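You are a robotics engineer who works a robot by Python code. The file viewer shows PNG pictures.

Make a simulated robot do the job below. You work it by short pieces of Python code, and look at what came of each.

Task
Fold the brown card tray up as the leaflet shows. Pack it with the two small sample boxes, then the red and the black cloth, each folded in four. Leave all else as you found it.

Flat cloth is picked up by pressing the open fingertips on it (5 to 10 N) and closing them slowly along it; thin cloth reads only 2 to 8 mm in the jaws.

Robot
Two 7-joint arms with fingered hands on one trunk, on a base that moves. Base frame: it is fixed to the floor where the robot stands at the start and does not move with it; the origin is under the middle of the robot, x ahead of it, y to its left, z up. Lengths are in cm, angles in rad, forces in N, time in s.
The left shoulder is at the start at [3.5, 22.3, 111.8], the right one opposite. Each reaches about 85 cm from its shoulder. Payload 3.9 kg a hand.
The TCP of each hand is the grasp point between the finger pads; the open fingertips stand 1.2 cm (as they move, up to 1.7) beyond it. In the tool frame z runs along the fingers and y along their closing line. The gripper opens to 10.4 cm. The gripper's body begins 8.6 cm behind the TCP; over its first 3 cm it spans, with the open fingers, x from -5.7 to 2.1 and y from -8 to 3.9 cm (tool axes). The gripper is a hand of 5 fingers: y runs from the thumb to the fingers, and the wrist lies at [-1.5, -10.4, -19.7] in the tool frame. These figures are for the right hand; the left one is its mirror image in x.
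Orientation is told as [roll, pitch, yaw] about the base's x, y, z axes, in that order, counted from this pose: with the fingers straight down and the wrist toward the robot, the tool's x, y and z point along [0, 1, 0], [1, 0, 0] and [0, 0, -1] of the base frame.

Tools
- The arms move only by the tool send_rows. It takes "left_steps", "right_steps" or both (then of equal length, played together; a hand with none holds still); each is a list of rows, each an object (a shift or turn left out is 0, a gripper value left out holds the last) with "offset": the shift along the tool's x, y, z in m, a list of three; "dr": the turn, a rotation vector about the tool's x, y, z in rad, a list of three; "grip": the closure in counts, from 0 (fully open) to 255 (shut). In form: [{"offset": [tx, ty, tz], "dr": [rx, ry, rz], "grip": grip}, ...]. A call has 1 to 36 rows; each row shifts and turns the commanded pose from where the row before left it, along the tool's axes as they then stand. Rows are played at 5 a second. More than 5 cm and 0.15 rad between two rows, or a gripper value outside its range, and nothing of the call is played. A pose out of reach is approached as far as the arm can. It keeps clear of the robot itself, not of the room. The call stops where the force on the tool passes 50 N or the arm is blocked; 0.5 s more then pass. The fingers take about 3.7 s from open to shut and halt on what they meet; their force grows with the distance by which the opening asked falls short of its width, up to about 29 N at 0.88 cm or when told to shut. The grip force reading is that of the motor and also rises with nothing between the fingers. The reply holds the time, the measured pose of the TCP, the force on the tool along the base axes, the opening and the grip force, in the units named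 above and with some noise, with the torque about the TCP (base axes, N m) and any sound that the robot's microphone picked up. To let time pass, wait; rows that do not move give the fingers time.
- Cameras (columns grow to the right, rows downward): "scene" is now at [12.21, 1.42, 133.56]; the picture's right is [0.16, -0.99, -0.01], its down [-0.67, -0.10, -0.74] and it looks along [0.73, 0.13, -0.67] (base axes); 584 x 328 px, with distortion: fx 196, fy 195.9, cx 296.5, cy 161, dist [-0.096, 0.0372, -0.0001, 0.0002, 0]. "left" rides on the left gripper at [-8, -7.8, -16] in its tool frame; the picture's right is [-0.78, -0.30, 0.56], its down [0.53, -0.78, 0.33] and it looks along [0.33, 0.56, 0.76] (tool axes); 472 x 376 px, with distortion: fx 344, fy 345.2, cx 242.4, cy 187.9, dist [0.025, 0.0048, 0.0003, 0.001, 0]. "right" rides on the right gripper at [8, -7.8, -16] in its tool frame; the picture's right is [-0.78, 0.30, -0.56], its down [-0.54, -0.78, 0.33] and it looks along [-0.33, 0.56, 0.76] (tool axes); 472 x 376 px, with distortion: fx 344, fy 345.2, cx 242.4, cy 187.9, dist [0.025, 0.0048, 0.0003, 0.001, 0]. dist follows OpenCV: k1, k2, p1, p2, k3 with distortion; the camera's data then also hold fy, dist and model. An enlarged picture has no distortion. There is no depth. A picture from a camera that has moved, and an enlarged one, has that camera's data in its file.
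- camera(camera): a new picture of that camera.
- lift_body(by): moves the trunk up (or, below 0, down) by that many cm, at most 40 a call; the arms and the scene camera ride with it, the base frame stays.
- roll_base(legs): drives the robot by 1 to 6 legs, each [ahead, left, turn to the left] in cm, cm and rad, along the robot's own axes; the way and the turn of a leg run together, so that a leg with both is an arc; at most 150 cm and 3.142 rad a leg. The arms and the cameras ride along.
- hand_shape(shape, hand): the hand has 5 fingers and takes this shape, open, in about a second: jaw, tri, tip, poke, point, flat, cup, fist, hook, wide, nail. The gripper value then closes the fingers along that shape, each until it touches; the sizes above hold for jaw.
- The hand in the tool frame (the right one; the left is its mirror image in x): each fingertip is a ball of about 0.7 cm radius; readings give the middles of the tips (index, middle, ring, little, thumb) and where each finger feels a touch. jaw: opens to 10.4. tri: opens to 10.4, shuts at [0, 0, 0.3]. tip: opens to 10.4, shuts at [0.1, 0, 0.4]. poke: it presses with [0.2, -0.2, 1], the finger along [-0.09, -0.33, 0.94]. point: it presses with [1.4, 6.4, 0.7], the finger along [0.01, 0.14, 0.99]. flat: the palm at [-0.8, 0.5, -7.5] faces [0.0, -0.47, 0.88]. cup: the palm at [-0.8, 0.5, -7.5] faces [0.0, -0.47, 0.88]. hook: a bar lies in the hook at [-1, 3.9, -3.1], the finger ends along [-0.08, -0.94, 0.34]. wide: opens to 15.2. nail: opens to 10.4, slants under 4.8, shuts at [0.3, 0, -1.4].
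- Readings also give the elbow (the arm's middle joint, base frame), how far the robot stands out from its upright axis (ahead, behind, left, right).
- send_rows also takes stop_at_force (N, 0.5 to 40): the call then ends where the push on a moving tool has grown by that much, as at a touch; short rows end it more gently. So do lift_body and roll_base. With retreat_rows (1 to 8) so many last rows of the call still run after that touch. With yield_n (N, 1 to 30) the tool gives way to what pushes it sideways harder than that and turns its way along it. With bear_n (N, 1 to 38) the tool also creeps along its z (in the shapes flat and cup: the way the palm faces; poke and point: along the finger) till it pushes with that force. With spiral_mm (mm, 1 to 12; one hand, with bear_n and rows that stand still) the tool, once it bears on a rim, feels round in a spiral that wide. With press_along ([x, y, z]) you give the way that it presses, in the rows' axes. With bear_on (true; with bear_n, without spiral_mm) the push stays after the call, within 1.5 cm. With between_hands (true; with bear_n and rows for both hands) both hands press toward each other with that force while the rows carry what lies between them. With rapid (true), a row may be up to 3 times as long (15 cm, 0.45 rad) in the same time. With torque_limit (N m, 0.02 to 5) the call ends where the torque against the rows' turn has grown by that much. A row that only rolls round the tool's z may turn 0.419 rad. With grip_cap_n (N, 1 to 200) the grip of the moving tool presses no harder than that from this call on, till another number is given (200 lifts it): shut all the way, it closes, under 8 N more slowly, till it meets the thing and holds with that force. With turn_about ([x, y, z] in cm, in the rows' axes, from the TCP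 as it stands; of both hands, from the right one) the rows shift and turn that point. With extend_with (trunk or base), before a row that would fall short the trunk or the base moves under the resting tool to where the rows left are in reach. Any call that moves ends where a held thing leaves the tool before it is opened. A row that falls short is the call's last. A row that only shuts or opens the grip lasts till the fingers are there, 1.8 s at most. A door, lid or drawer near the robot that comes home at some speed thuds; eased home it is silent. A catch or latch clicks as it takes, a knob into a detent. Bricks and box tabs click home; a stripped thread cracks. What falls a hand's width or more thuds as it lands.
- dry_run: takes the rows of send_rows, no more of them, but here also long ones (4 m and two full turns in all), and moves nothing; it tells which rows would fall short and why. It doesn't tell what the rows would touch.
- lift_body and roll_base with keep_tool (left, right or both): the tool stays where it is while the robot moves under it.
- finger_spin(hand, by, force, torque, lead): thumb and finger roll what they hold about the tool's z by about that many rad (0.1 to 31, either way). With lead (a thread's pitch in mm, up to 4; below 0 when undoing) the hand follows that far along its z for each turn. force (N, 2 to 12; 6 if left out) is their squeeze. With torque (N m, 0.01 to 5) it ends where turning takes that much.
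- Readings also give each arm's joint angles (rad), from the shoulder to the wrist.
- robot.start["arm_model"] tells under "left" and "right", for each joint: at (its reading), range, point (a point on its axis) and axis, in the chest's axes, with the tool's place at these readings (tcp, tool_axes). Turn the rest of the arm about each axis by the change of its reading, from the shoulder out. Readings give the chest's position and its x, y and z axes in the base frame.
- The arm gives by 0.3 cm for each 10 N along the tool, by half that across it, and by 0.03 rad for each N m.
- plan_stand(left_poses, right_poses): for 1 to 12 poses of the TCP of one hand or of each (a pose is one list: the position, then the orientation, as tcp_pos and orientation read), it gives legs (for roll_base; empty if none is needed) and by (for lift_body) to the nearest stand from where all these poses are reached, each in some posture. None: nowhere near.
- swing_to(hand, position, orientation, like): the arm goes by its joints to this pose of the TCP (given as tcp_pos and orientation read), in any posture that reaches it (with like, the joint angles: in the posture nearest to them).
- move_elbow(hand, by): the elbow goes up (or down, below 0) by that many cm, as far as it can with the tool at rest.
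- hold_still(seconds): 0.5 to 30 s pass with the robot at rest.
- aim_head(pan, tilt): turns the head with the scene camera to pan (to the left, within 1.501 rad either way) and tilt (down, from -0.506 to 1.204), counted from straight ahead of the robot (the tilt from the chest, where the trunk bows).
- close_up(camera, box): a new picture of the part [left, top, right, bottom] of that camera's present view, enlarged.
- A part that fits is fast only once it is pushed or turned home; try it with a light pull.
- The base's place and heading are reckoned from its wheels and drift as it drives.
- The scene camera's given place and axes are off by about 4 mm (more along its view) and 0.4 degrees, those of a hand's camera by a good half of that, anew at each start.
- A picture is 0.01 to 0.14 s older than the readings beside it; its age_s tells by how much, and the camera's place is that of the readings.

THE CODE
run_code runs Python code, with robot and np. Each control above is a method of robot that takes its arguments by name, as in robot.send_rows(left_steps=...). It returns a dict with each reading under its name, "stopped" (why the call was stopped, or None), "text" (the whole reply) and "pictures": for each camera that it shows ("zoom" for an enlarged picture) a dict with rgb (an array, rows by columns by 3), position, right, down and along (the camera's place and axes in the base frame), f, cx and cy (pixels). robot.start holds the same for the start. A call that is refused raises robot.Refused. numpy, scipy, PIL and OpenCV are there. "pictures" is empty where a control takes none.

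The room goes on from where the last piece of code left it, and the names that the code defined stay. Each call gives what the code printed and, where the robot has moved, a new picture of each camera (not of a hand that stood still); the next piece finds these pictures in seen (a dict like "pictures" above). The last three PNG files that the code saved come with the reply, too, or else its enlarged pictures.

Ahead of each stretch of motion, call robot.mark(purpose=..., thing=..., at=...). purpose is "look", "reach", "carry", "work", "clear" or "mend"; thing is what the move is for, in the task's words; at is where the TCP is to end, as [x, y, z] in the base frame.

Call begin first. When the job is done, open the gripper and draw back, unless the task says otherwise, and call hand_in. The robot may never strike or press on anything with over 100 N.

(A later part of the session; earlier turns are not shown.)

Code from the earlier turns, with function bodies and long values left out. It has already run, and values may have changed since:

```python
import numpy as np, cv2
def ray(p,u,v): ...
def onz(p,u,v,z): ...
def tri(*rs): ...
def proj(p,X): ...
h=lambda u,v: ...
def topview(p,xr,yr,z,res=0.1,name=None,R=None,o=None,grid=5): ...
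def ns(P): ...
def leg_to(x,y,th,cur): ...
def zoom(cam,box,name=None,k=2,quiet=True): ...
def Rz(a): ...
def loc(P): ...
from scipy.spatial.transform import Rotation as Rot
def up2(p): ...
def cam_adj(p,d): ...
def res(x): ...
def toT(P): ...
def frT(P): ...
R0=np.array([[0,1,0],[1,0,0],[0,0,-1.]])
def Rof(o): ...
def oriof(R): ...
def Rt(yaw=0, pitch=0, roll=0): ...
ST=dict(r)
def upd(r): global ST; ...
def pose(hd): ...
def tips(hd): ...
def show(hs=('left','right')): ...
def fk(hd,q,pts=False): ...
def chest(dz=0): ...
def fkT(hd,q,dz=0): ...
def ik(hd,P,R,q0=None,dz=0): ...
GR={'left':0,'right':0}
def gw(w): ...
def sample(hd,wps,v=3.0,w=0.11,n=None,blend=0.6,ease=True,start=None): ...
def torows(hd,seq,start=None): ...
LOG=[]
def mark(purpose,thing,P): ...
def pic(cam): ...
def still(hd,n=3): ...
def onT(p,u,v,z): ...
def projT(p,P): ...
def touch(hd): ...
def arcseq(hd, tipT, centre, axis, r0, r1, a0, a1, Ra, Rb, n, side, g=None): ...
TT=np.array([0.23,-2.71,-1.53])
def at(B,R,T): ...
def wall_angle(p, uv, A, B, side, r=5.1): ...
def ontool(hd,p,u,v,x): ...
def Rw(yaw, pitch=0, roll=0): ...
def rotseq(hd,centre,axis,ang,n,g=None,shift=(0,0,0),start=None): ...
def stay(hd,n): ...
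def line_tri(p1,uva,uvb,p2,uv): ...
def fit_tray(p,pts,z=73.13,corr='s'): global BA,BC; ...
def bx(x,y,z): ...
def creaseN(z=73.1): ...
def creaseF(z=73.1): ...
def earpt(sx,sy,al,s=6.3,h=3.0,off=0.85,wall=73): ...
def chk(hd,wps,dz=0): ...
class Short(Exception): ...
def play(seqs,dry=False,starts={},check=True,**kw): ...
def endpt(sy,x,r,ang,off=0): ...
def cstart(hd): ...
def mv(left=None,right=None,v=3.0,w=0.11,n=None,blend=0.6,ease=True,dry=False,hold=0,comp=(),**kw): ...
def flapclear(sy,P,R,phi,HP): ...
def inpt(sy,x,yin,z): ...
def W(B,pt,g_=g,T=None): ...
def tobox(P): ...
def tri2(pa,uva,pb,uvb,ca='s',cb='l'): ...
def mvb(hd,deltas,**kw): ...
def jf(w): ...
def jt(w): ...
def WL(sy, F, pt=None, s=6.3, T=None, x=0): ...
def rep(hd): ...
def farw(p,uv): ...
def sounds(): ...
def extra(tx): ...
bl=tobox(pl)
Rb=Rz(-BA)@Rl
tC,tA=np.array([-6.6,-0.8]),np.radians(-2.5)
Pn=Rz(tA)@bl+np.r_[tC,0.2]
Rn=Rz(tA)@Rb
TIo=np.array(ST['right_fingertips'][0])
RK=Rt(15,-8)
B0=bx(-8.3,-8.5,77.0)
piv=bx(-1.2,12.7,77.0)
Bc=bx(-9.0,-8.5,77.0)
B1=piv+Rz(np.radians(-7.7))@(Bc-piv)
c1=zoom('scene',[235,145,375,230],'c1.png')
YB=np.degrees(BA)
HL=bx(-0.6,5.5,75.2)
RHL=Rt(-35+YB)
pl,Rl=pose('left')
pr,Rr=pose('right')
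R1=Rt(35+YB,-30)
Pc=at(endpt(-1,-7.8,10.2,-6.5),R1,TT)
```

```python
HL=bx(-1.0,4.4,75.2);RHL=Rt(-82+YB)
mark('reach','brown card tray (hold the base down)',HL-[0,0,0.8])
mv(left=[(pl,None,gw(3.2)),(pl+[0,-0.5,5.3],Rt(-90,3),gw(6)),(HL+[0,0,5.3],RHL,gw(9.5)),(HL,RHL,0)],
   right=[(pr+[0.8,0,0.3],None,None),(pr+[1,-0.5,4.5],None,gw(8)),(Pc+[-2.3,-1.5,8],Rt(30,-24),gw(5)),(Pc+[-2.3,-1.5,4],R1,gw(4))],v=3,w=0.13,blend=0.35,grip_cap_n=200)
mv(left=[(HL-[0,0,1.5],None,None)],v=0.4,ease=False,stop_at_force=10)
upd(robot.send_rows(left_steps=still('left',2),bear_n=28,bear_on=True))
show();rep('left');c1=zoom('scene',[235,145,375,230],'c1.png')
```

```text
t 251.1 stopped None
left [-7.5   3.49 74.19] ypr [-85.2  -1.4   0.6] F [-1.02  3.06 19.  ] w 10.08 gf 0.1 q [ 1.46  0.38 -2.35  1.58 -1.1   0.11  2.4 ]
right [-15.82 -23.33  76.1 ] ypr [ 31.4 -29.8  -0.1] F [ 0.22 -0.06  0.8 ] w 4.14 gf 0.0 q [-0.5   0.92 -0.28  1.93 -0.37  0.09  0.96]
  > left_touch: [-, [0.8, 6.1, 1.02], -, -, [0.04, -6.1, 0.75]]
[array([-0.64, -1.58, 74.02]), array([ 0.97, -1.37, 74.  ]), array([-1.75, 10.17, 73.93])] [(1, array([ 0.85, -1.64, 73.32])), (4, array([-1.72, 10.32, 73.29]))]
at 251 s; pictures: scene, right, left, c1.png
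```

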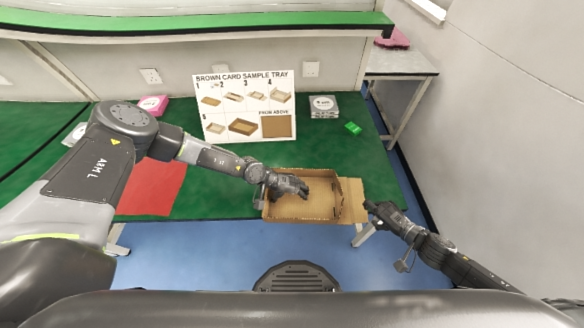

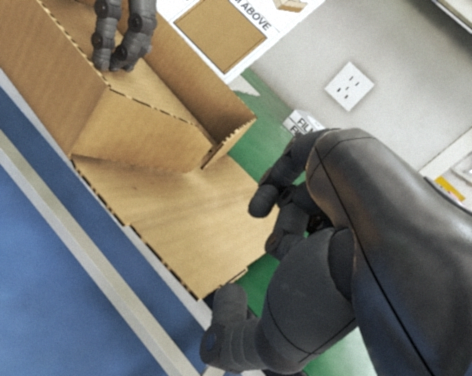

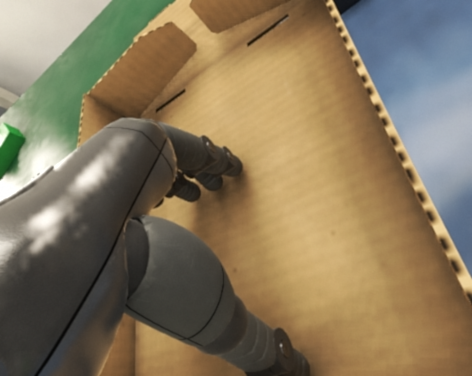

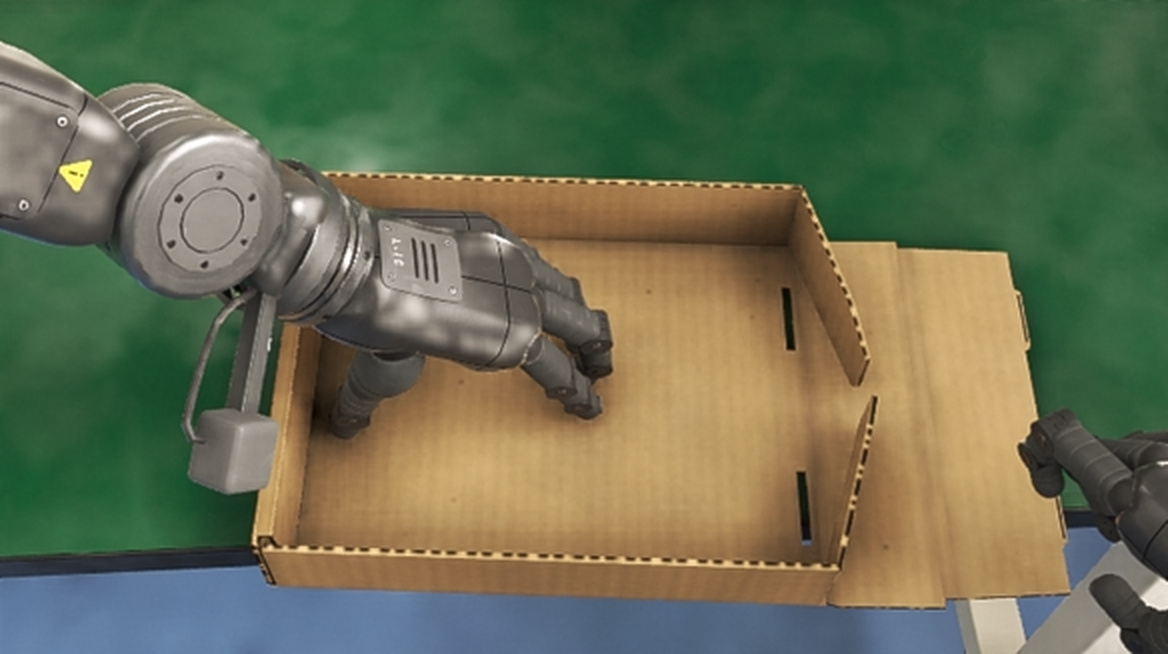

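```python
fit_tray(c1,dict(sFR1=(786,289),sFR2=(791,350),sNR1=(801,473),sNR2=(806,544)));YB=np.degrees(BA)
RZ=Rt(YB)
mark('work','brown card tray (right ears)',bx(0,-5.8,76.6))
mv(right=[(bx(-3,-20,79.5),Rt(YB+8,-8),gw(8.5)),(bx(0,-17.5,77.2),RZ,0),(bx(0,-15.5,76.6),RZ,0),(bx(0,-8.5,76.6),RZ,0)],v=2.2,w=0.12,blend=0.4)
mv(right=[(bx(0,-5.6,76.6),RZ,0)],v=0.5,ease=False,stop_at_force=6)
show();rep('right');c1=zoom('scene',[235,145,375,230],'c1.png')
```

```text
tray [-7.03 -0.77] -4.71 res 0.04
t 257.7 stopped None
left [-7.52  3.6  74.22] ypr [-85.6  -1.7   0.7] F [-3.32  6.33 26.6 ] w 9.48 gf 0.1 q [ 1.45  0.38 -2.34  1.58 -1.1   0.11  2.38]
right [-7.39 -6.57 76.41] ypr [-4.9  0.   0. ] F [0.13 0.29 0.3 ] w 10.12 gf 0.0 q [ 0.26  0.34 -0.84  1.91 -0.1  -1.41  0.95]
  > left_touch: [-, [0.78, 6.17, 1.11], -, -, [-0.16, -6.38, 0.66]]
[array([ 5.66, -5.83, 76.04]), array([-0.31, -6.7 , 81.08]), array([-5.78, -5.79, 76.23])] []
at 258 s; pictures: scene, right, left, c1.png
```

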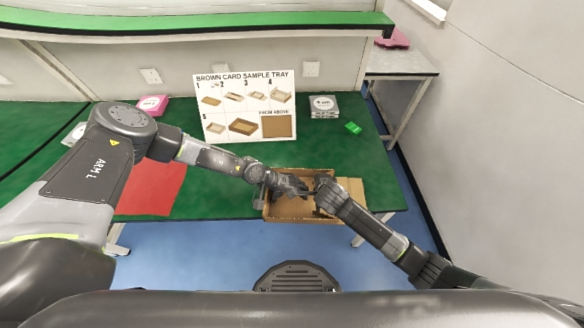

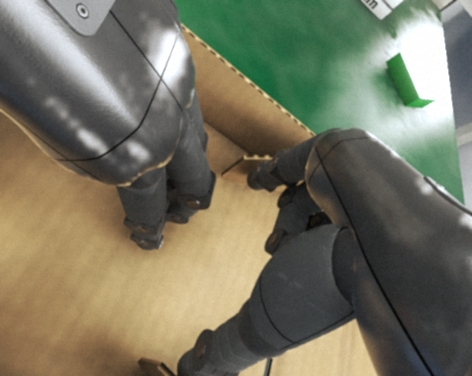

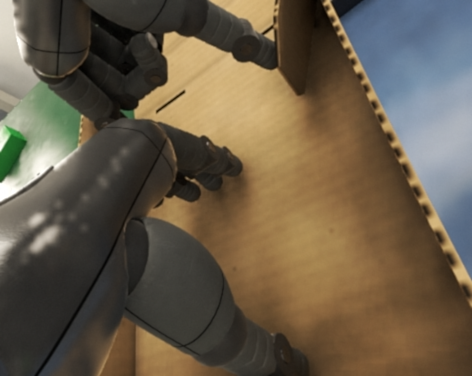

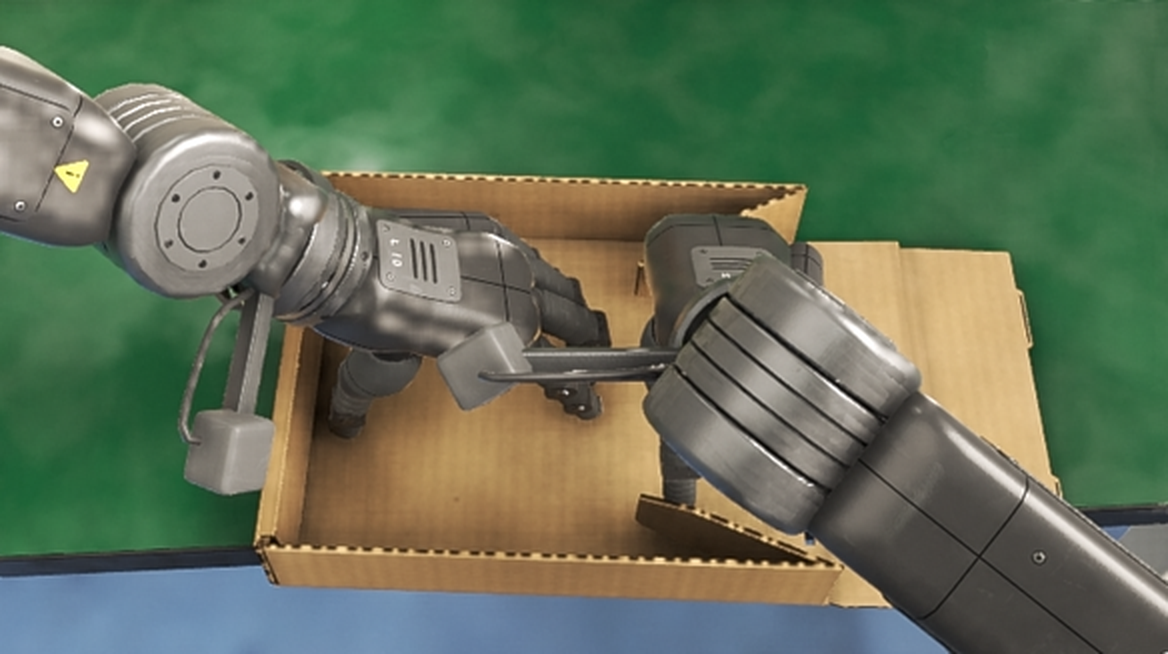

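```python
plan=[]
for a,yw,pt,x in[(-6.5,35,-30,-7.7),(10,38,-30,-7.6),(25,45,-30,-7.4),(40,52,-28,-7.2),(55,58,-26,-7),(70,62,-24,-7),(83,65,-22,-7),(92,67,-20,-7)]:
    R=Rt(yw+YB,pt);plan.append((at(endpt(-1,x,10.2,a),R,TT),R,gw(4)))
P,R,_=plan[0];back=np.array([-2.3,-1.5,0])
mark('reach','brown card tray (right end wall)',P)
mv(right=[(bx(0,-15.5,77),RZ,0),(bx(-5,-21,78.5),Rt(YB+15,-12),gw(7)),(P+back+[0,0,4],R,gw(4.5)),(P+back,R,gw(4)),(P,R,gw(4))],v=3,w=0.12,blend=0.3)
show();rep('right');c1=zoom('scene',[235,145,375,230],'c1.png')
```

```text
t 263.1 stopped None
left [-7.52  3.61 74.26] ypr [-85.6  -1.9   0.8] F [-2.74  8.49 28.4 ] w 9.26 gf 0.1 q [ 1.44  0.39 -2.33  1.58 -1.1   0.12  2.38]
right [-13.79 -21.51  72.09] ypr [ 30.2 -30.1  -0. ] F [ 0.22 -0.06  0.5 ] w 4.07 gf 0.2 q [-0.36  0.8  -0.39  1.78 -0.48  0.11  1.  ]
  > left_touch: [-, [0.76, 6.23, 1.21], -, -, [-0.42, -6.45, 0.74]]
[array([ -3.75, -20.2 ,  74.63]), array([ -6.73, -23.51,  75.92]), array([ -7.77, -22.95,  72.03])] []
at 263 s; pictures: scene, right, c1.png
```

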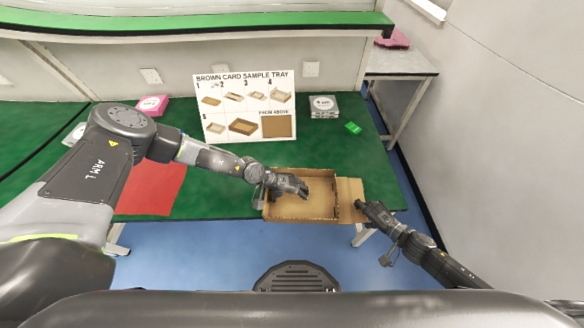

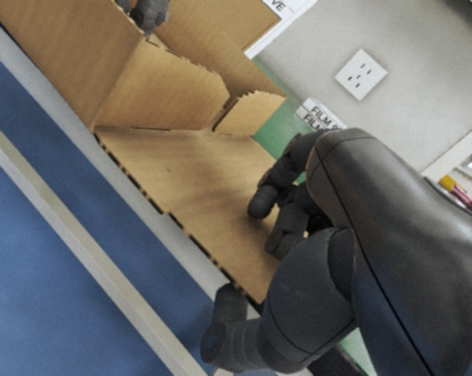

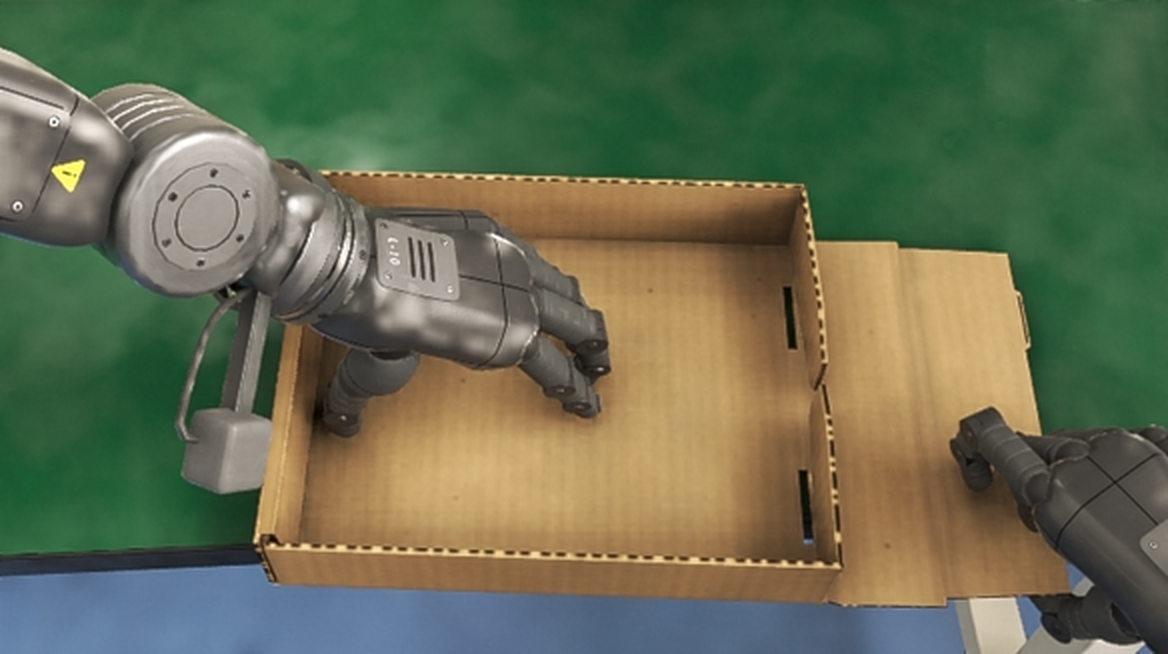

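```python
mark('work','brown card tray (right end wall)',plan[-1][0])
mv(right=plan[1:],v=1.7,blend=0.3)
show();rep('right');print(extra(ST['text']));c1=zoom('scene',[235,145,375,230],'c1.png')
```

```text
t 266.7 stopped None
left [-7.5   3.56 74.23] ypr [-85.6  -1.7   0.7] F [-3.88  7.36 29.2 ] w 9.31 gf 0.0 q [ 1.45  0.39 -2.34  1.58 -1.1   0.12  2.38]
right [-13.3  -10.09  82.82] ypr [ 62.4 -19.8  -0. ] F [ 1.11 -2.2   0.6 ] w 4.11 gf 0.1 q [ 1.28  1.04 -2.08  2.07 -0.4  -0.09  1.46]
  > left_touch: [-, [0.78, 6.22, 0.98], -, -, [-0.33, -6.59, 0.65]]
  > right_touch: [-, -, -, -, [0.76, -2.21, -0.89]]
[array([-4.77, -7.86, 85.03]), array([ -5.42, -11.97,  87.07]), array([ -6.9 , -12.72,  83.31])] [(4, array([ -7.1 , -11.7 ,  82.91]))]
[]
at 267 s; pictures: scene, right, c1.png
```

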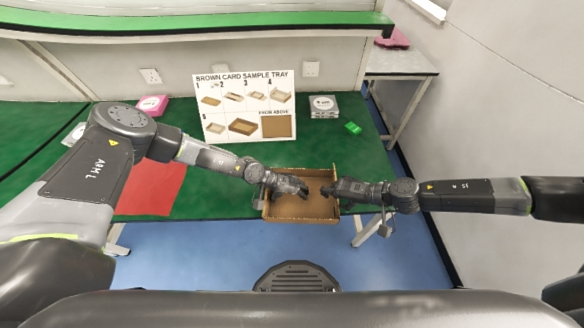

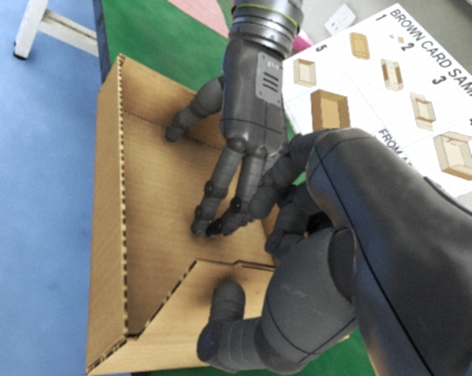

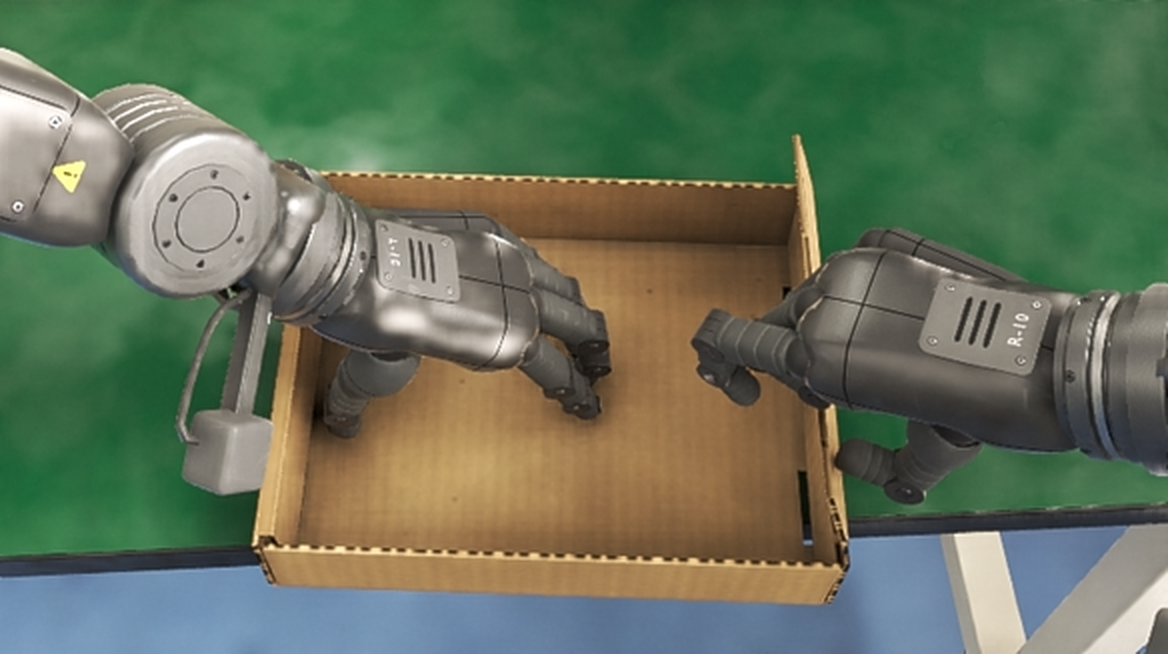

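```python
RMo=np.array([-1.06,5.82,0.35])
RJ=Rt(90+YB,-20);P0=at(endpt(-1,0,14.0,46),RJ,RMo)
mark('reach','brown card tray (right inner wall)',WL(-1,(-8.3,79.2),-20,5.9)[0])
mv(right=[(at(endpt(-1,-6.5,10.3,70),Rt(72+YB,-20),TT),Rt(72+YB,-20),None),(at(endpt(-1,-5,10.8,44),Rt(80+YB,-20),TT),Rt(80+YB,-20),None),(P0+[0,-0.5,1.5],RJ,None)],v=3,blend=0.4)
upd(robot.hand_shape(shape='jaw',hand='right'));GR['right']=0
show();c1=zoom('scene',[235,145,375,230],'c1.png')
```

```text
t 270.4 stopped None
left [-7.51  3.54 74.24] ypr [-85.6  -1.8   0.7] F [-3.61  7.66 28.7 ] w 9.31 gf 0.1 q [ 1.45  0.39 -2.34  1.58 -1.1   0.12  2.38]
right [-10.5  -29.14  83.01] ypr [ 85.2 -20.3  -0.2] F [0.67 0.75 0.3 ] w 10.12 gf 0.1 q [ 1.12  1.2  -1.7   1.45 -0.48  1.01  1.18]
  > left_touch: [-, [0.77, 6.16, 1.08], -, -, [-0.32, -6.49, 0.68]]
at 271 s; pictures: scene, right, c1.png
```

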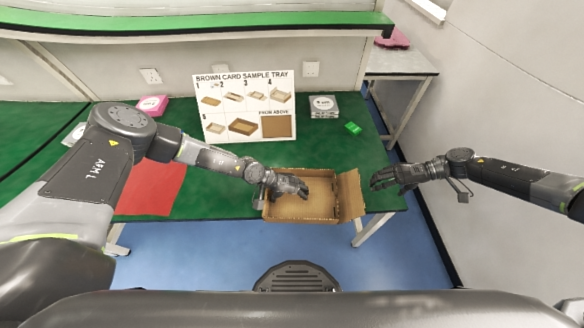

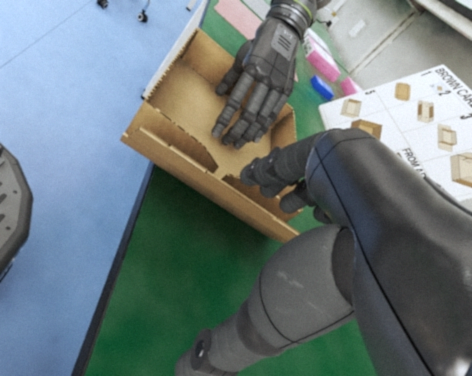

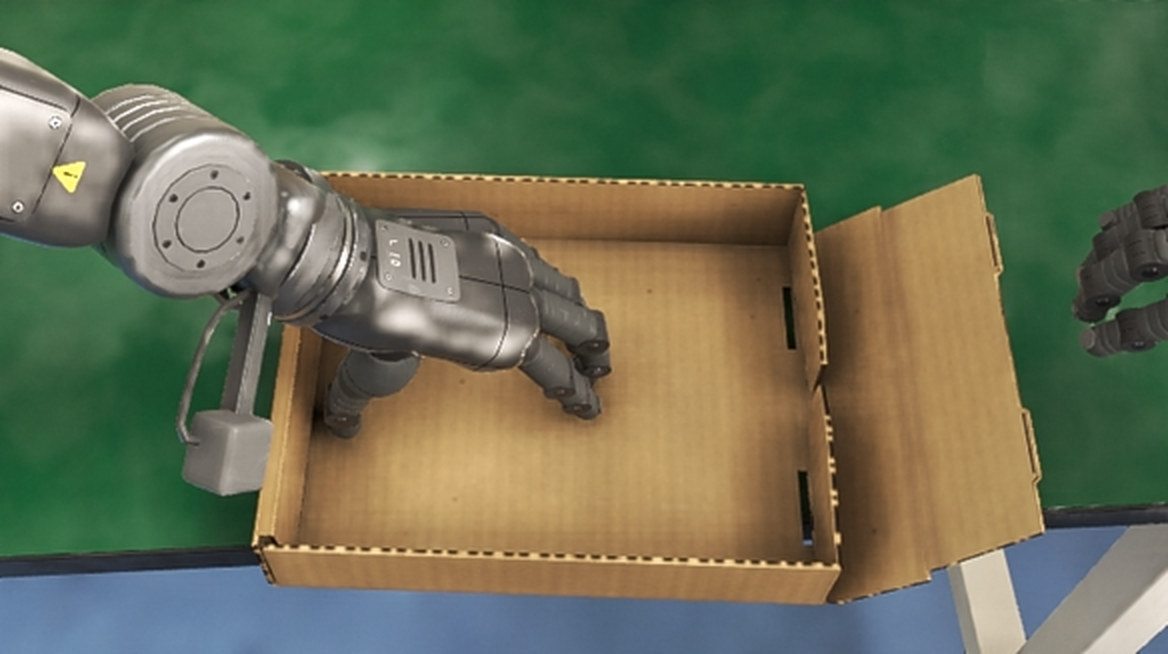

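```python
s_=6.9
mark('work','brown card tray (right inner wall)',WL(-1,(2.7,75.3),-4,s_)[0])
mv(right=[WL(-1,(-10.6,82.3),-20,s_+1.8),WL(-1,(-10.4,79.0),-20,s_)],n=8,blend=0.4)
mv(right=[WL(-1,(-7.3,80.2),-20,s_),WL(-1,(-5,81.8),-20,s_),WL(-1,(-2.6,82.7),-20,s_),WL(-1,(-1.2,82.75),-20,s_)],v=1.8,blend=0.4)
mv(right=[WL(-1,(0.3,82.8),-20,s_),WL(-1,(1.75,82.6),-18,s_),WL(-1,(3.4,81.45),-16,s_),WL(-1,(4.2,79.9),-15,s_),WL(-1,(4.25,78.6),-13,s_),WL(-1,(3.9,77.4),-10,s_)],v=0.5,blend=0.8,ease=False,stop_at_force=14)
show();rep('right');print(extra(ST['text']));c1=zoom('scene',[255,150,375,230],'c1.png')
```

```text
t 279.4 stopped None
left [-7.5   3.56 74.24] ypr [-85.6  -1.7   0.7] F [-3.55  6.53 28.7 ] w 9.31 gf 0.0 q [ 1.45  0.38 -2.34  1.58 -1.1   0.11  2.38]
right [ -9.07 -12.8   77.43] ypr [ 85.4 -10.3  -0.4] F [0.24 0.72 5.  ] w 5.41 gf 0.1 q [ 1.25  0.86 -1.97  1.64 -0.76  0.48  1.62]
  > left_touch: [-, [0.81, 6.14, 1.14], -, -, [-0.4, -6.48, 0.7]]
  > right_touch: [-, [-1.02, 3.37, 1.2], -, -, -]
[array([-1.62, -8.72, 77.61]), array([ 0.11, -8.62, 77.63]), array([ -1.04, -15.59,  76.47])] [(1, array([-0.02, -8.63, 76.86]))]
[]
at 280 s; pictures: scene, right, c1.png
```

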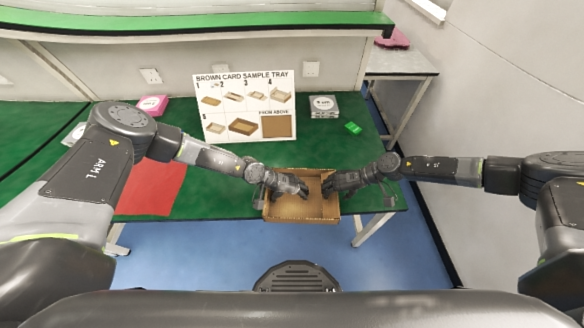

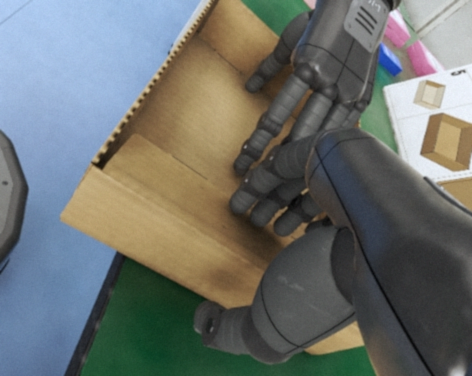

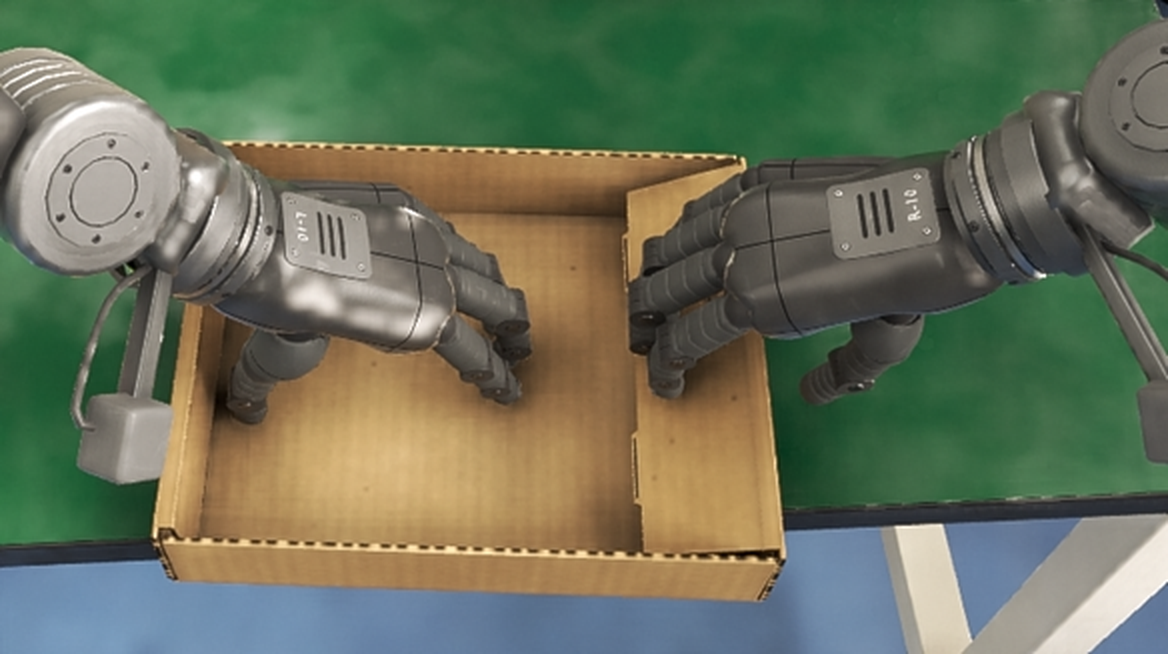

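```python
show()
import inspect
p=pic('scene'); pr=pic('right')
from PIL import Image
Image.fromarray(p['rgb']).resize((1168,656)).save('s.png')
Image.fromarray(pr['rgb']).resize((944,752)).save('r.png')
```

```text
t 279.4 stopped None
left [-7.5   3.56 74.24] ypr [-85.6  -1.7   0.7] F [-3.55  6.53 28.7 ] w 9.31 gf 0.0 q [ 1.45  0.38 -2.34  1.58 -1.1   0.11  2.38]
right [ -9.07 -12.8   77.43] ypr [ 85.4 -10.3  -0.4] F [0.24 0.72 5.  ] w 5.41 gf 0.1 q [ 1.25  0.86 -1.97  1.64 -0.76  0.48  1.62]
  > left_touch: [-, [0.81, 6.14, 1.14], -, -, [-0.4, -6.48, 0.7]]
  > right_touch: [-, [-1.02, 3.37, 1.2], -, -, -]
at 282 s; pictures: s.png, r.png
```

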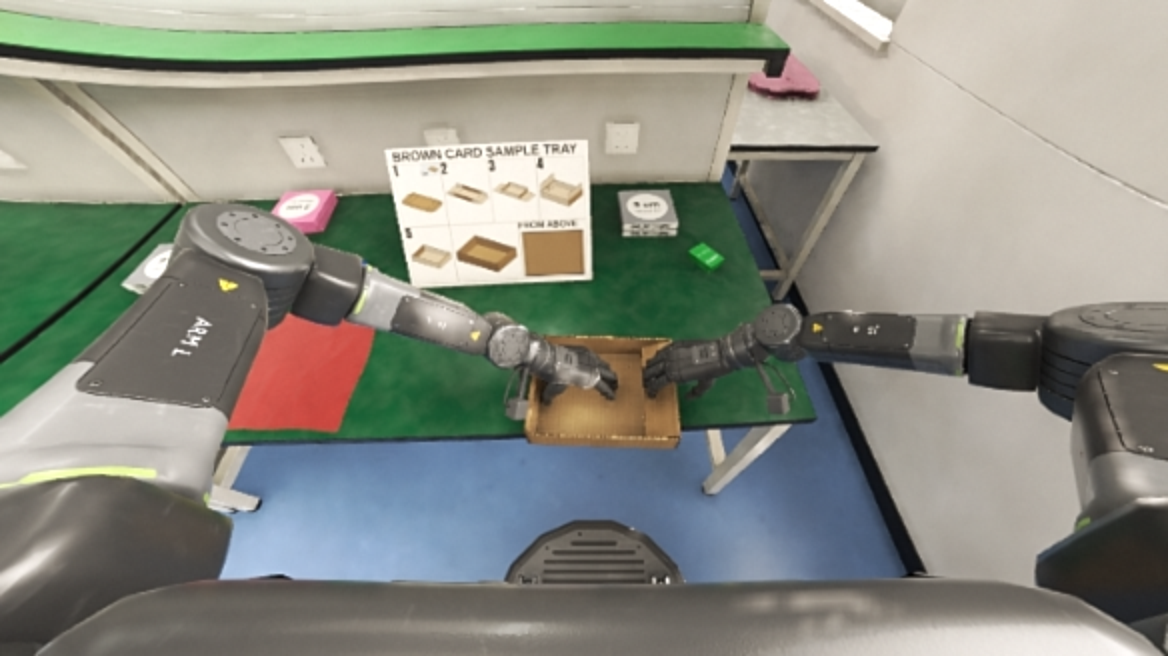

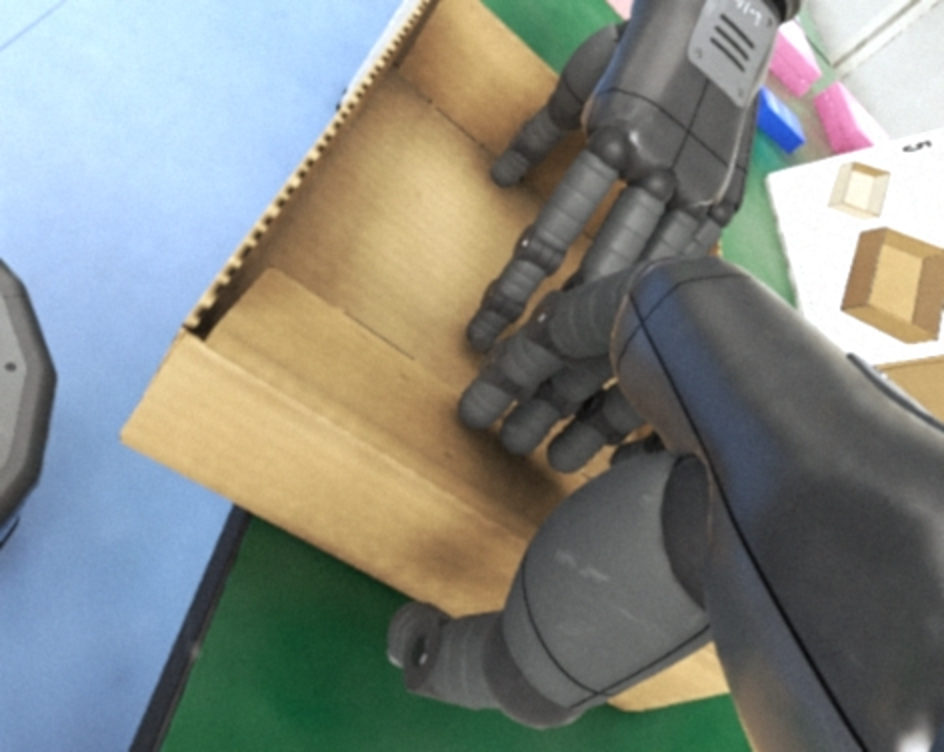

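```python
rep('right');rep('left');print(BC,np.degrees(BA),s_,GR)
for i,tx in enumerate(LOG):
    if 'click' in tx: print('CLICK',i,len(LOG));ic=i
for tx in LOG[ic-9:ic+3]:
    print([l for l in tx.split('\n') if l.startswith(('time','left_tcp','left_ori','left_force','left_open','left_grip','left_touch','heard','stopped','left_torque'))]);print()
print(LOG[ic])
```

```text
[array([-1.62, -8.72, 77.61]), array([ 0.11, -8.62, 77.63]), array([ -1.04, -15.59,  76.47])] [(1, array([-0.02, -8.63, 76.86]))]
[array([-0.43, -1.55, 74.14]), array([ 1.29, -1.44, 74.05]), array([-1.8 , 10.09, 73.94])] [(1, array([ 0.97, -1.67, 73.29])), (4, array([-2.23, 10.6 , 73.34]))]
[-7.03 -0.77] -4.710147968665073 6.9 {'left': 0, 'right': 123}
CLICK 78 93
['time: 213.7', 'left_tcp_pos: [111.79, -73.23, 78.49]', 'left_orientation: [0.002, -0.222, -0.756]', 'left_force: [0.1, -0.5, 3.5]', 'left_gripper_force: 3.2', 'left_touch: [[-1.04, 2.86, 1.22], [1.01, 2.79, 1.25], -, -, [0.01, -1.9, 0.44]]', "stopped in row 5 (left hand): the force on the tool changed by as much as was asked; the commanded pose now lies on the row's line, as far along as the tool got"]

['time: 215.1', 'left_tcp_pos: [110.89, -72.36, 78.59]', 'left_orientation: [0.005, -0.222, -0.757]', 'left_force: [2.6, -3.0, 6.1]', 'left_gripper_force: 0.1', 'left_touch: [[-1.04, 2.98, 1.18], [1.03, 3.13, 1.21], -, -, -]']

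['time: 216.6', 'left_tcp_pos: [110.4, -71.88, 79.53]', 'left_orientation: [0.004, -0.215, -0.756]', 'left_force: [0.1, -0.1, 1.8]', 'left_gripper_force: 0.0', 'left_touch: [-, [0.86, 2.88, 1.14], -, -, -]']

['time: 219.1', 'left_tcp_pos: [110.97, -72.4, 77.61]', 'left_orientation: [0.007, -0.22, -0.759]', 'left_force: [0.3, -1.2, 6.9]', 'left_gripper_force: 0.2', 'left_touch: [-, [1.25, 2.67, 1.15], -, -, -]']

['time: 221.1', 'left_tcp_pos: [110.53, -72.07, 75.52]', 'left_orientation: [-0.005, -0.031, -0.754]', 'left_force: [2.2, -1.7, 4.0]', 'left_gripper_force: 0.2', 'left_touch: [[-0.61, 2.28, 0.56], [1.09, 2.28, 0.51], -, -, -]']

['time: 223.9', 'left_tcp_pos: [110.72, -72.27, 75.43]', 'left_orientation: [-0.003, -0.035, -0.756]', 'left_force: [1.8, -2.2, 10.0]', 'left_gripper_force: 22.1', 'left_touch: [[-0.62, 1.74, 0.48], [1.12, 1.76, 0.46], [2.8, 1.67, 0.13], -, [-0.05, -0.48, 0.0]]']

['time: 225.6', 'left_tcp_pos: [110.51, -72.21, 75.61]', 'left_orientation: [-0.009, -0.03, -0.757]', 'left_force: [3.9, -4.7, -2.3]', 'left_gripper_force: 22.6', 'left_touch: [[-0.59, 1.74, 0.66], [1.2, 1.82, 0.62], [2.77, 1.56, 0.19], -, [-0.07, -0.41, 0.04]]']

['time: 227.8', 'left_tcp_pos: [110.27, -71.92, 75.45]', 'left_orientation: [-0.007, -0.33, -0.761]', 'left_force: [-2.6, 2.7, -4.3]', 'left_gripper_force: 29.2', 'left_touch: [[-0.74, 0.95, 0.14], [1.1, 0.97, 0.17], [2.73, 1.12, -0.16], [4.2, 1.44, -1.27], [-0.13, -0.04, 0.09]]']

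['time: 230.0', 'left_tcp_pos: [110.46, -72.0, 75.53]', 'left_orientation: [-0.005, 0.105, -0.756]', 'left_force: [-2.4, 1.7, 7.4]', 'left_gripper_force: 29.4', 'left_touch: [[-0.68, 0.83, 0.51], [1.12, 0.77, 0.22], [2.61, 0.81, -0.07], -, [-0.23, -0.07, -0.04]]']

['time: 231.6', 'left_tcp_pos: [110.48, -72.03, 75.28]', 'left_orientation: [-0.007, 0.11, -0.756]', 'left_force: [-1.6, 1.0, 5.1]', 'left_gripper_force: 8.0', 'left_touch: [[-0.67, 0.8, 0.42], [1.09, 0.84, 0.4], [2.68, 0.8, 0.06], -, [-0.17, -0.2, -0.05]]', 'heard: click, click']

['time: 234.9', 'left_tcp_pos: [110.59, -72.04, 75.19]', 'left_orientation: [-0.007, 0.112, -0.756]', 'left_force: [-1.4, 1.0, 3.9]', 'left_gripper_force: 8.2', 'left_touch: [[-0.62, 0.75, 0.34], [0.99, 0.81, 0.43], [2.75, 0.79, -0.07], -, [-0.2, -0.14, -0.01]]']

['time: 238.1', 'left_tcp_pos: [110.38, -71.85, 75.22]', 'left_orientation: [-0.012, 0.115, -0.887]', 'left_force: [-0.2, -0.3, 1.6]', 'left_gripper_force: 15.7', 'left_touch: [[-0.62, 1.08, 0.53], [0.96, 0.82, 0.41], -, -, [-0.25, 0.01, 0.0]]']

time: 231.6
left_tcp_pos: [110.48, -72.03, 75.28]
left_orientation: [-0.007, 0.11, -0.756]
left_force: [-1.6, 1.0, 5.1]
left_mean force: [-1.91, 0.91, 5.84]
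left_moment: [-0.08, -0.02, -0.03]
left_width: 1.54
left_gripper_force: 8.0
left_shape: jaw
left_fingertips: [[-0.65, 1.27, 0.3], [1.07, 1.35, 0.45], [2.78, 1.44, 0.03], [4.22, 1.51, -1.26], [-0.28, -0.61, 0.12]]
left_touch: [[-0.67, 0.8, 0.42], [1.09, 0.84, 0.4], [2.68, 0.8, 0.06], -, [-0.17, -0.2, -0.05]]
left_joint angles: [1.6, 0.457, -2.501, 1.648, -0.895, 0.173, 2.206]
left_elbow: [89.1, -57.6, 120.2]
right_tcp_pos: [118.52, -88.14, 74.93]
right_orientation: [0.016, 0.162, 1.019]
right_force: [-0.3, 0.8, 21.5]
right_mean force: [-0.23, 0.97, 21.44]
right_still pressing with: 22
right_moment: [0.5, -0.22, -0.03]
right_width: 4.97
right_gripper_force: 0.3
right_shape: jaw
right_fingertips: [[0.62, 3.1, 0.31], [-1.13, 3.11, 0.34], [-2.66, 3.0, -0.01], [-4.31, 3.31, -1.27], [-0.05, -3.32, 0.32]]
right_touch: [[1.01, 3.29, 1.1], [-1.26, 2.91, 1.12], -, -, [-0.17, -3.35, -2.94]]
right_joint angles: [0.307, 0.454, -0.916, 1.939, 0.23, -1.342, 0.67]
right_elbow: [118.6, -125.2, 92.9]
left joints allow a turn about the tool's z of: [5.934, 0.0]
trunk travel left (down, up): [-32.8, 6.3]
robot x, y, heading: [87.32, -104.87, 0.685]
stands out: [45.0, 35.0, 44.0, 43.0]
chest position: [85.37, -106.78, 121.4]
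chest axes: [[0.7727, 0.6347, -0.0145], [-0.6347, 0.7727, -0.0006], [0.0109, 0.0097, 0.9999]]
head pan, tilt: [0.0, 0.92]
heard: click, click
at 282 s; pictures: none, as the robot has not moved
```

```python
w1=WL(-1,(3.45,76.3),-7,s_);w2=WL(-1,(2.7,75.3),-2,s_)
print(tobox(w1[0]),tobox(w2[0]),w2[2])
mark('work','right inner wall of the tray',w2[0])
r=mv(right=[w1,w2],v=0.35,blend=0.8,ease=False,stop_at_force=13)
show();rep('right');print(extra(ST['text']))
zoom('scene',[250,150,370,235],'z.png');Image.fromarray(pic('right')['rgb']).resize((944,752)).save('r.png')
```

```text
[ -1.05 -12.74  76.31] [ -1.05 -13.48  75.6 ] 123
t 283.8 stopped None
left [-7.5   3.54 74.22] ypr [-85.6  -1.5   0.7] F [-3.63  5.39 28.3 ] w 9.24 gf 0.0 q [ 1.45  0.38 -2.34  1.58 -1.1   0.12  2.39]
right [ -9.16 -14.08  75.56] ypr [85.2 -2.2  0. ] F [0.32 3.2  4.5 ] w 5.37 gf 0.1 q [ 1.37  0.78 -2.16  1.63 -0.88  0.41  1.8 ]
  > left_touch: [-, [0.75, 6.2, 1.08], -, -, [-0.42, -6.56, 0.76]]
  > right_touch: [[0.65, 2.9, 0.59], [-1.09, 2.91, 0.61], -, -, -]
[array([ -1.61, -10.01,  75.26]), array([  0.02, -10.03,  75.24]), array([ -1.04, -16.97,  75.1 ])] [(0, array([ -1.68, -10.51,  75.08])), (1, array([  0.07, -10.51,  75.06]))]
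[]
at 284 s; pictures: scene, right, z.png, r.png
```

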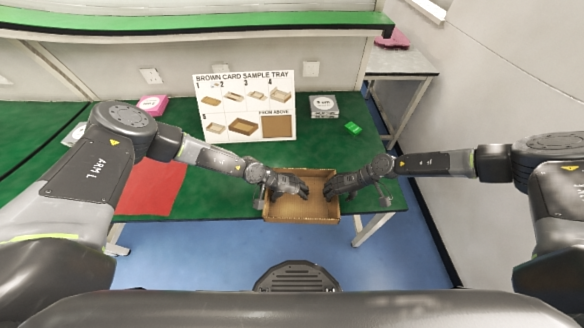

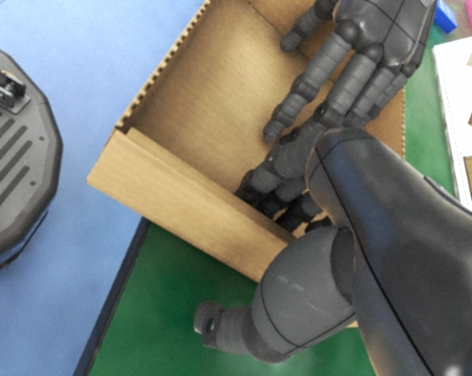

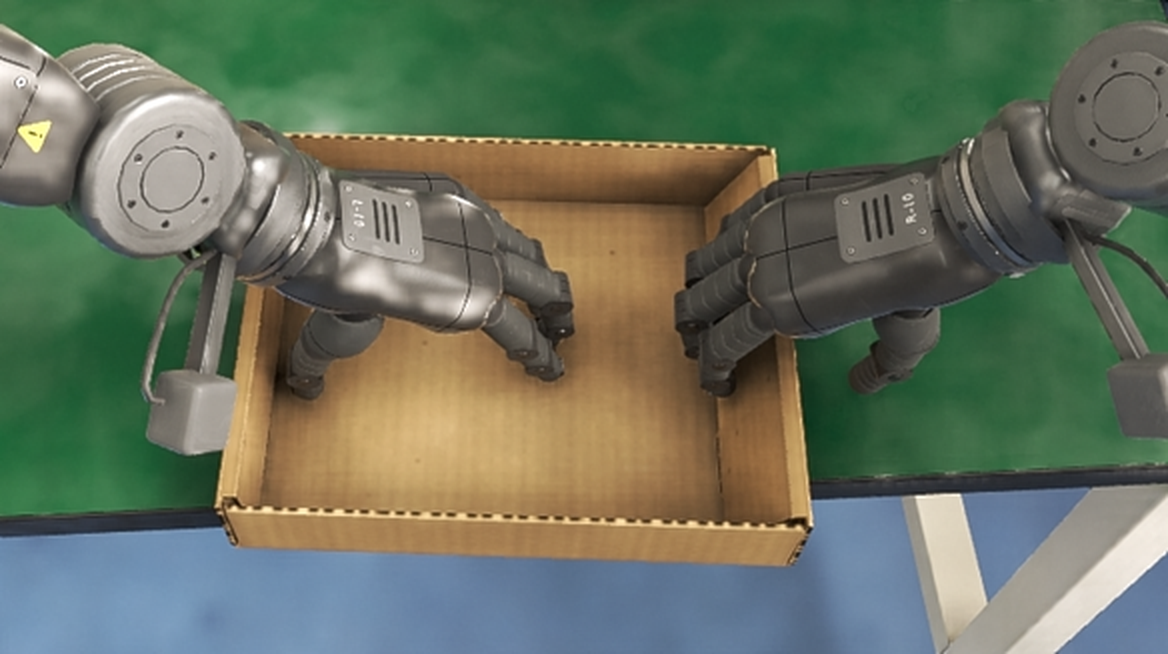

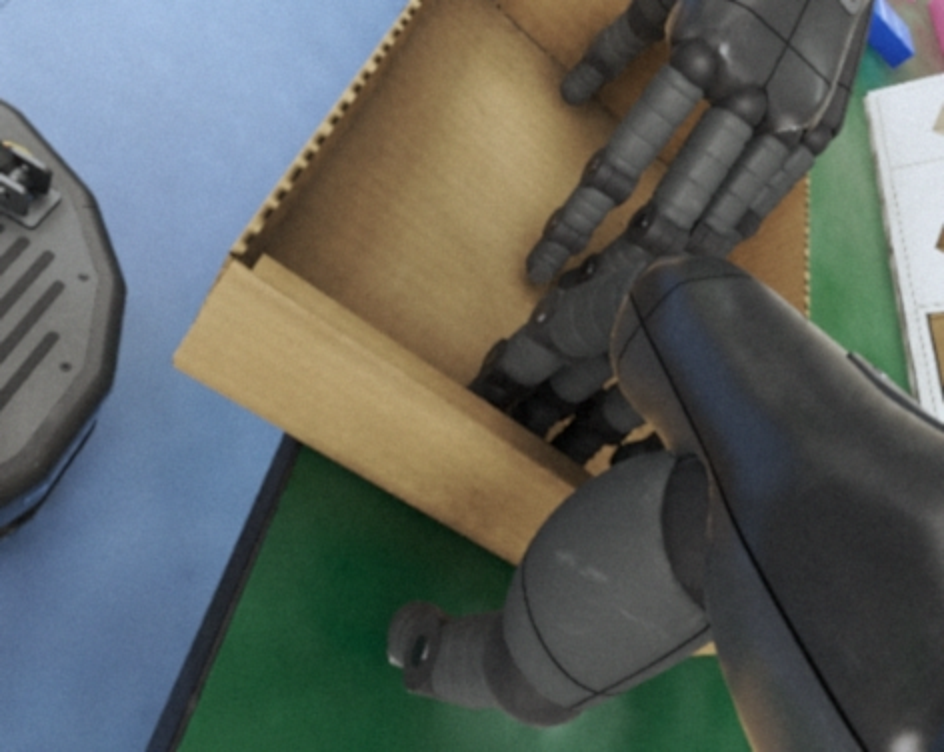

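```python
p,R=pose('right')
P1=bx(-1.05,-12.65,75.45)
mark('work','right inner wall of the tray',P1)
seq=[]
for k,(s,w) in enumerate([(0.2,4.8),(0.45,4.2),(0.7,3.6),(0.9,3.0),(1,2.4)]):
    seq.append((p+(P1-p)*s,R,gw(w)))
seq+= [(P1,R,255)]
r=play({'right':seq})
show();rep('right');print(extra(ST['text']))
```

```text
t 286.3 stopped None
left [-7.46  3.47 74.26] ypr [-85.6  -1.8   0.8] F [-2.38  4.68 28.1 ] w 9.26 gf 0.0 q [ 1.45  0.38 -2.34  1.58 -1.1   0.12  2.38]
right [ -9.14 -13.4   75.54] ypr [85.4 -2.1 -0. ] F [-0.27 -0.16  7.2 ] w 2.55 gf 29.1 q [ 1.38  0.76 -2.17  1.63 -0.88  0.39  1.82]
  > left_touch: [-, [0.77, 6.32, 1.21], -, -, [-0.41, -6.5, 0.73]]
  > right_touch: [[0.45, 1.89, 0.5], [-1.2, 1.77, 0.59], [-2.73, 1.57, 0.25], -, [0.25, -0.42, -0.1]]
[array([ -1.57, -10.54,  75.21]), array([  0.17, -10.54,  75.25]), array([ -1.24, -13.7 ,  75.64])] [(0, array([ -1.52, -10.85,  75.11])), (1, array([  0.13, -10.96,  75.02])), (2, array([  1.67, -11.17,  75.35])), (4, array([ -1.32, -13.18,  75.62]))]
[]
at 286 s; pictures: scene, right
```

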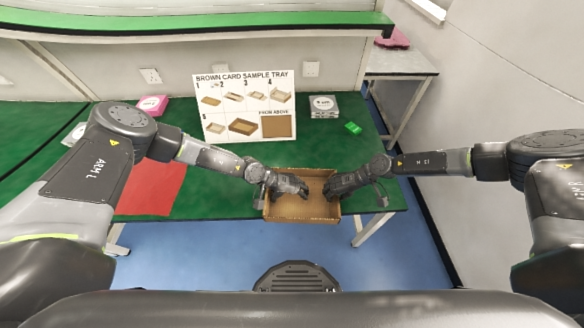

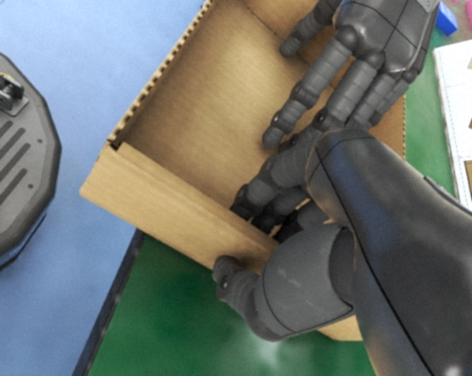

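```python
ax=Rz(BA)@[1,0,0]
sq=rotseq('right',bx(0,-12.9,75.3),ax,18,8,g=255)
print(tobox(sq[-1][0]),Rot.from_matrix(sq[-1][1]@R0.T).as_euler('xyz',degrees=True))
mark('work','right inner wall of the tray',sq[-1][0])
r=play({'right':sq})
show();rep('right');print(extra(ST['text']))
```

```text
[ -1.06 -12.83  75.57] [ -0.02 -20.12  85.37]
t 288.7 stopped None
left [-7.47  3.42 74.25] ypr [-85.6  -1.8   0.8] F [-2.8   4.52 28.1 ] w 9.28 gf 0.0 q [ 1.45  0.38 -2.33  1.58 -1.1   0.12  2.38]
right [ -9.17 -13.76  75.36] ypr [ 85.9 -19.4   0.2] F [ 0.81 -1.8   2.  ] w 2.22 gf 28.8 q [ 1.    0.88 -1.73  1.48 -0.56  0.65  1.29]
  > left_touch: [-, [0.82, 6.29, 1.1], -, -, [-0.49, -6.48, 0.68]]
  > right_touch: [[0.51, 1.34, 0.22], [-1.04, 1.45, 0.33], [-2.76, 1.53, -0.03], [-4.29, 1.55, -1.17], [0.21, 0.04, -0.14]]
[array([ -1.67, -11.16,  75.62]), array([ -0.01, -11.16,  75.64]), array([ -1.21, -13.63,  75.36])] [(0, array([ -1.58, -11.78,  75.6 ])), (1, array([ -0.04, -11.63,  75.53])), (2, array([  1.68, -11.65,  75.89])), (3, array([  3.22, -11.99,  76.97])), (4, array([ -1.27, -13.12,  75.51]))]
[]
at 289 s; pictures: scene, right
```

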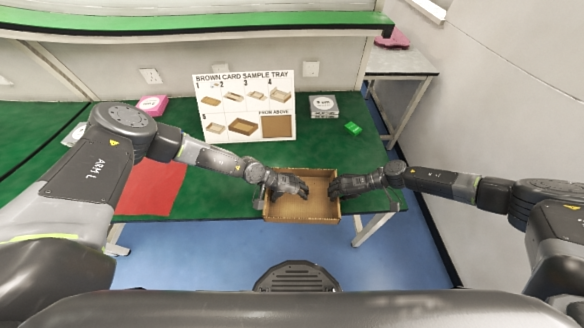

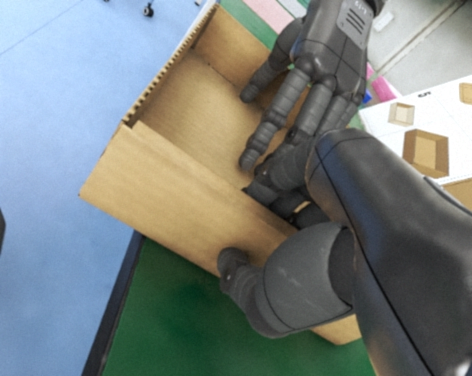

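```python
sq=rotseq('right',bx(0,-12.9,75.3),ax,3,3,g=255,shift=(0,0,0.25))
r=play({'right':sq})
show();rep('right');print(extra(ST['text']))
```

```text
t 291.8 stopped None
left [-7.44  3.38 74.23] ypr [-85.7  -1.7   0.7] F [-2.85  4.16 27.6 ] w 9.24 gf 0.0 q [ 1.45  0.38 -2.34  1.58 -1.1   0.12  2.38]
right [ -9.15 -13.8   75.35] ypr [ 85.8 -22.1   0.1] F [ 0.8 -3.  -0.4] w 1.98 gf 29.4 q [ 0.96  0.88 -1.68  1.45 -0.51  0.69  1.23]
  > left_touch: [-, [0.81, 6.23, 1.08], -, -, [-0.36, -6.51, 0.66]]
  > right_touch: [[0.6, 1.08, 0.19], [-1.12, 1.04, 0.06], [-2.78, 1.24, -0.2], [-4.28, 1.57, -1.29], [0.24, 0.03, -0.05]]
[array([ -1.67, -11.57,  75.71]), array([  0.04, -11.54,  75.67]), array([ -1.25, -13.62,  75.45])] [(0, array([ -1.65, -12.09,  75.58])), (1, array([  0.06, -12.16,  75.68])), (2, array([  1.73, -12.05,  76.  ])), (3, array([  3.23, -12.15,  77.13])), (4, array([ -1.28, -13.14,  75.41]))]
[]
at 292 s; pictures: scene
```

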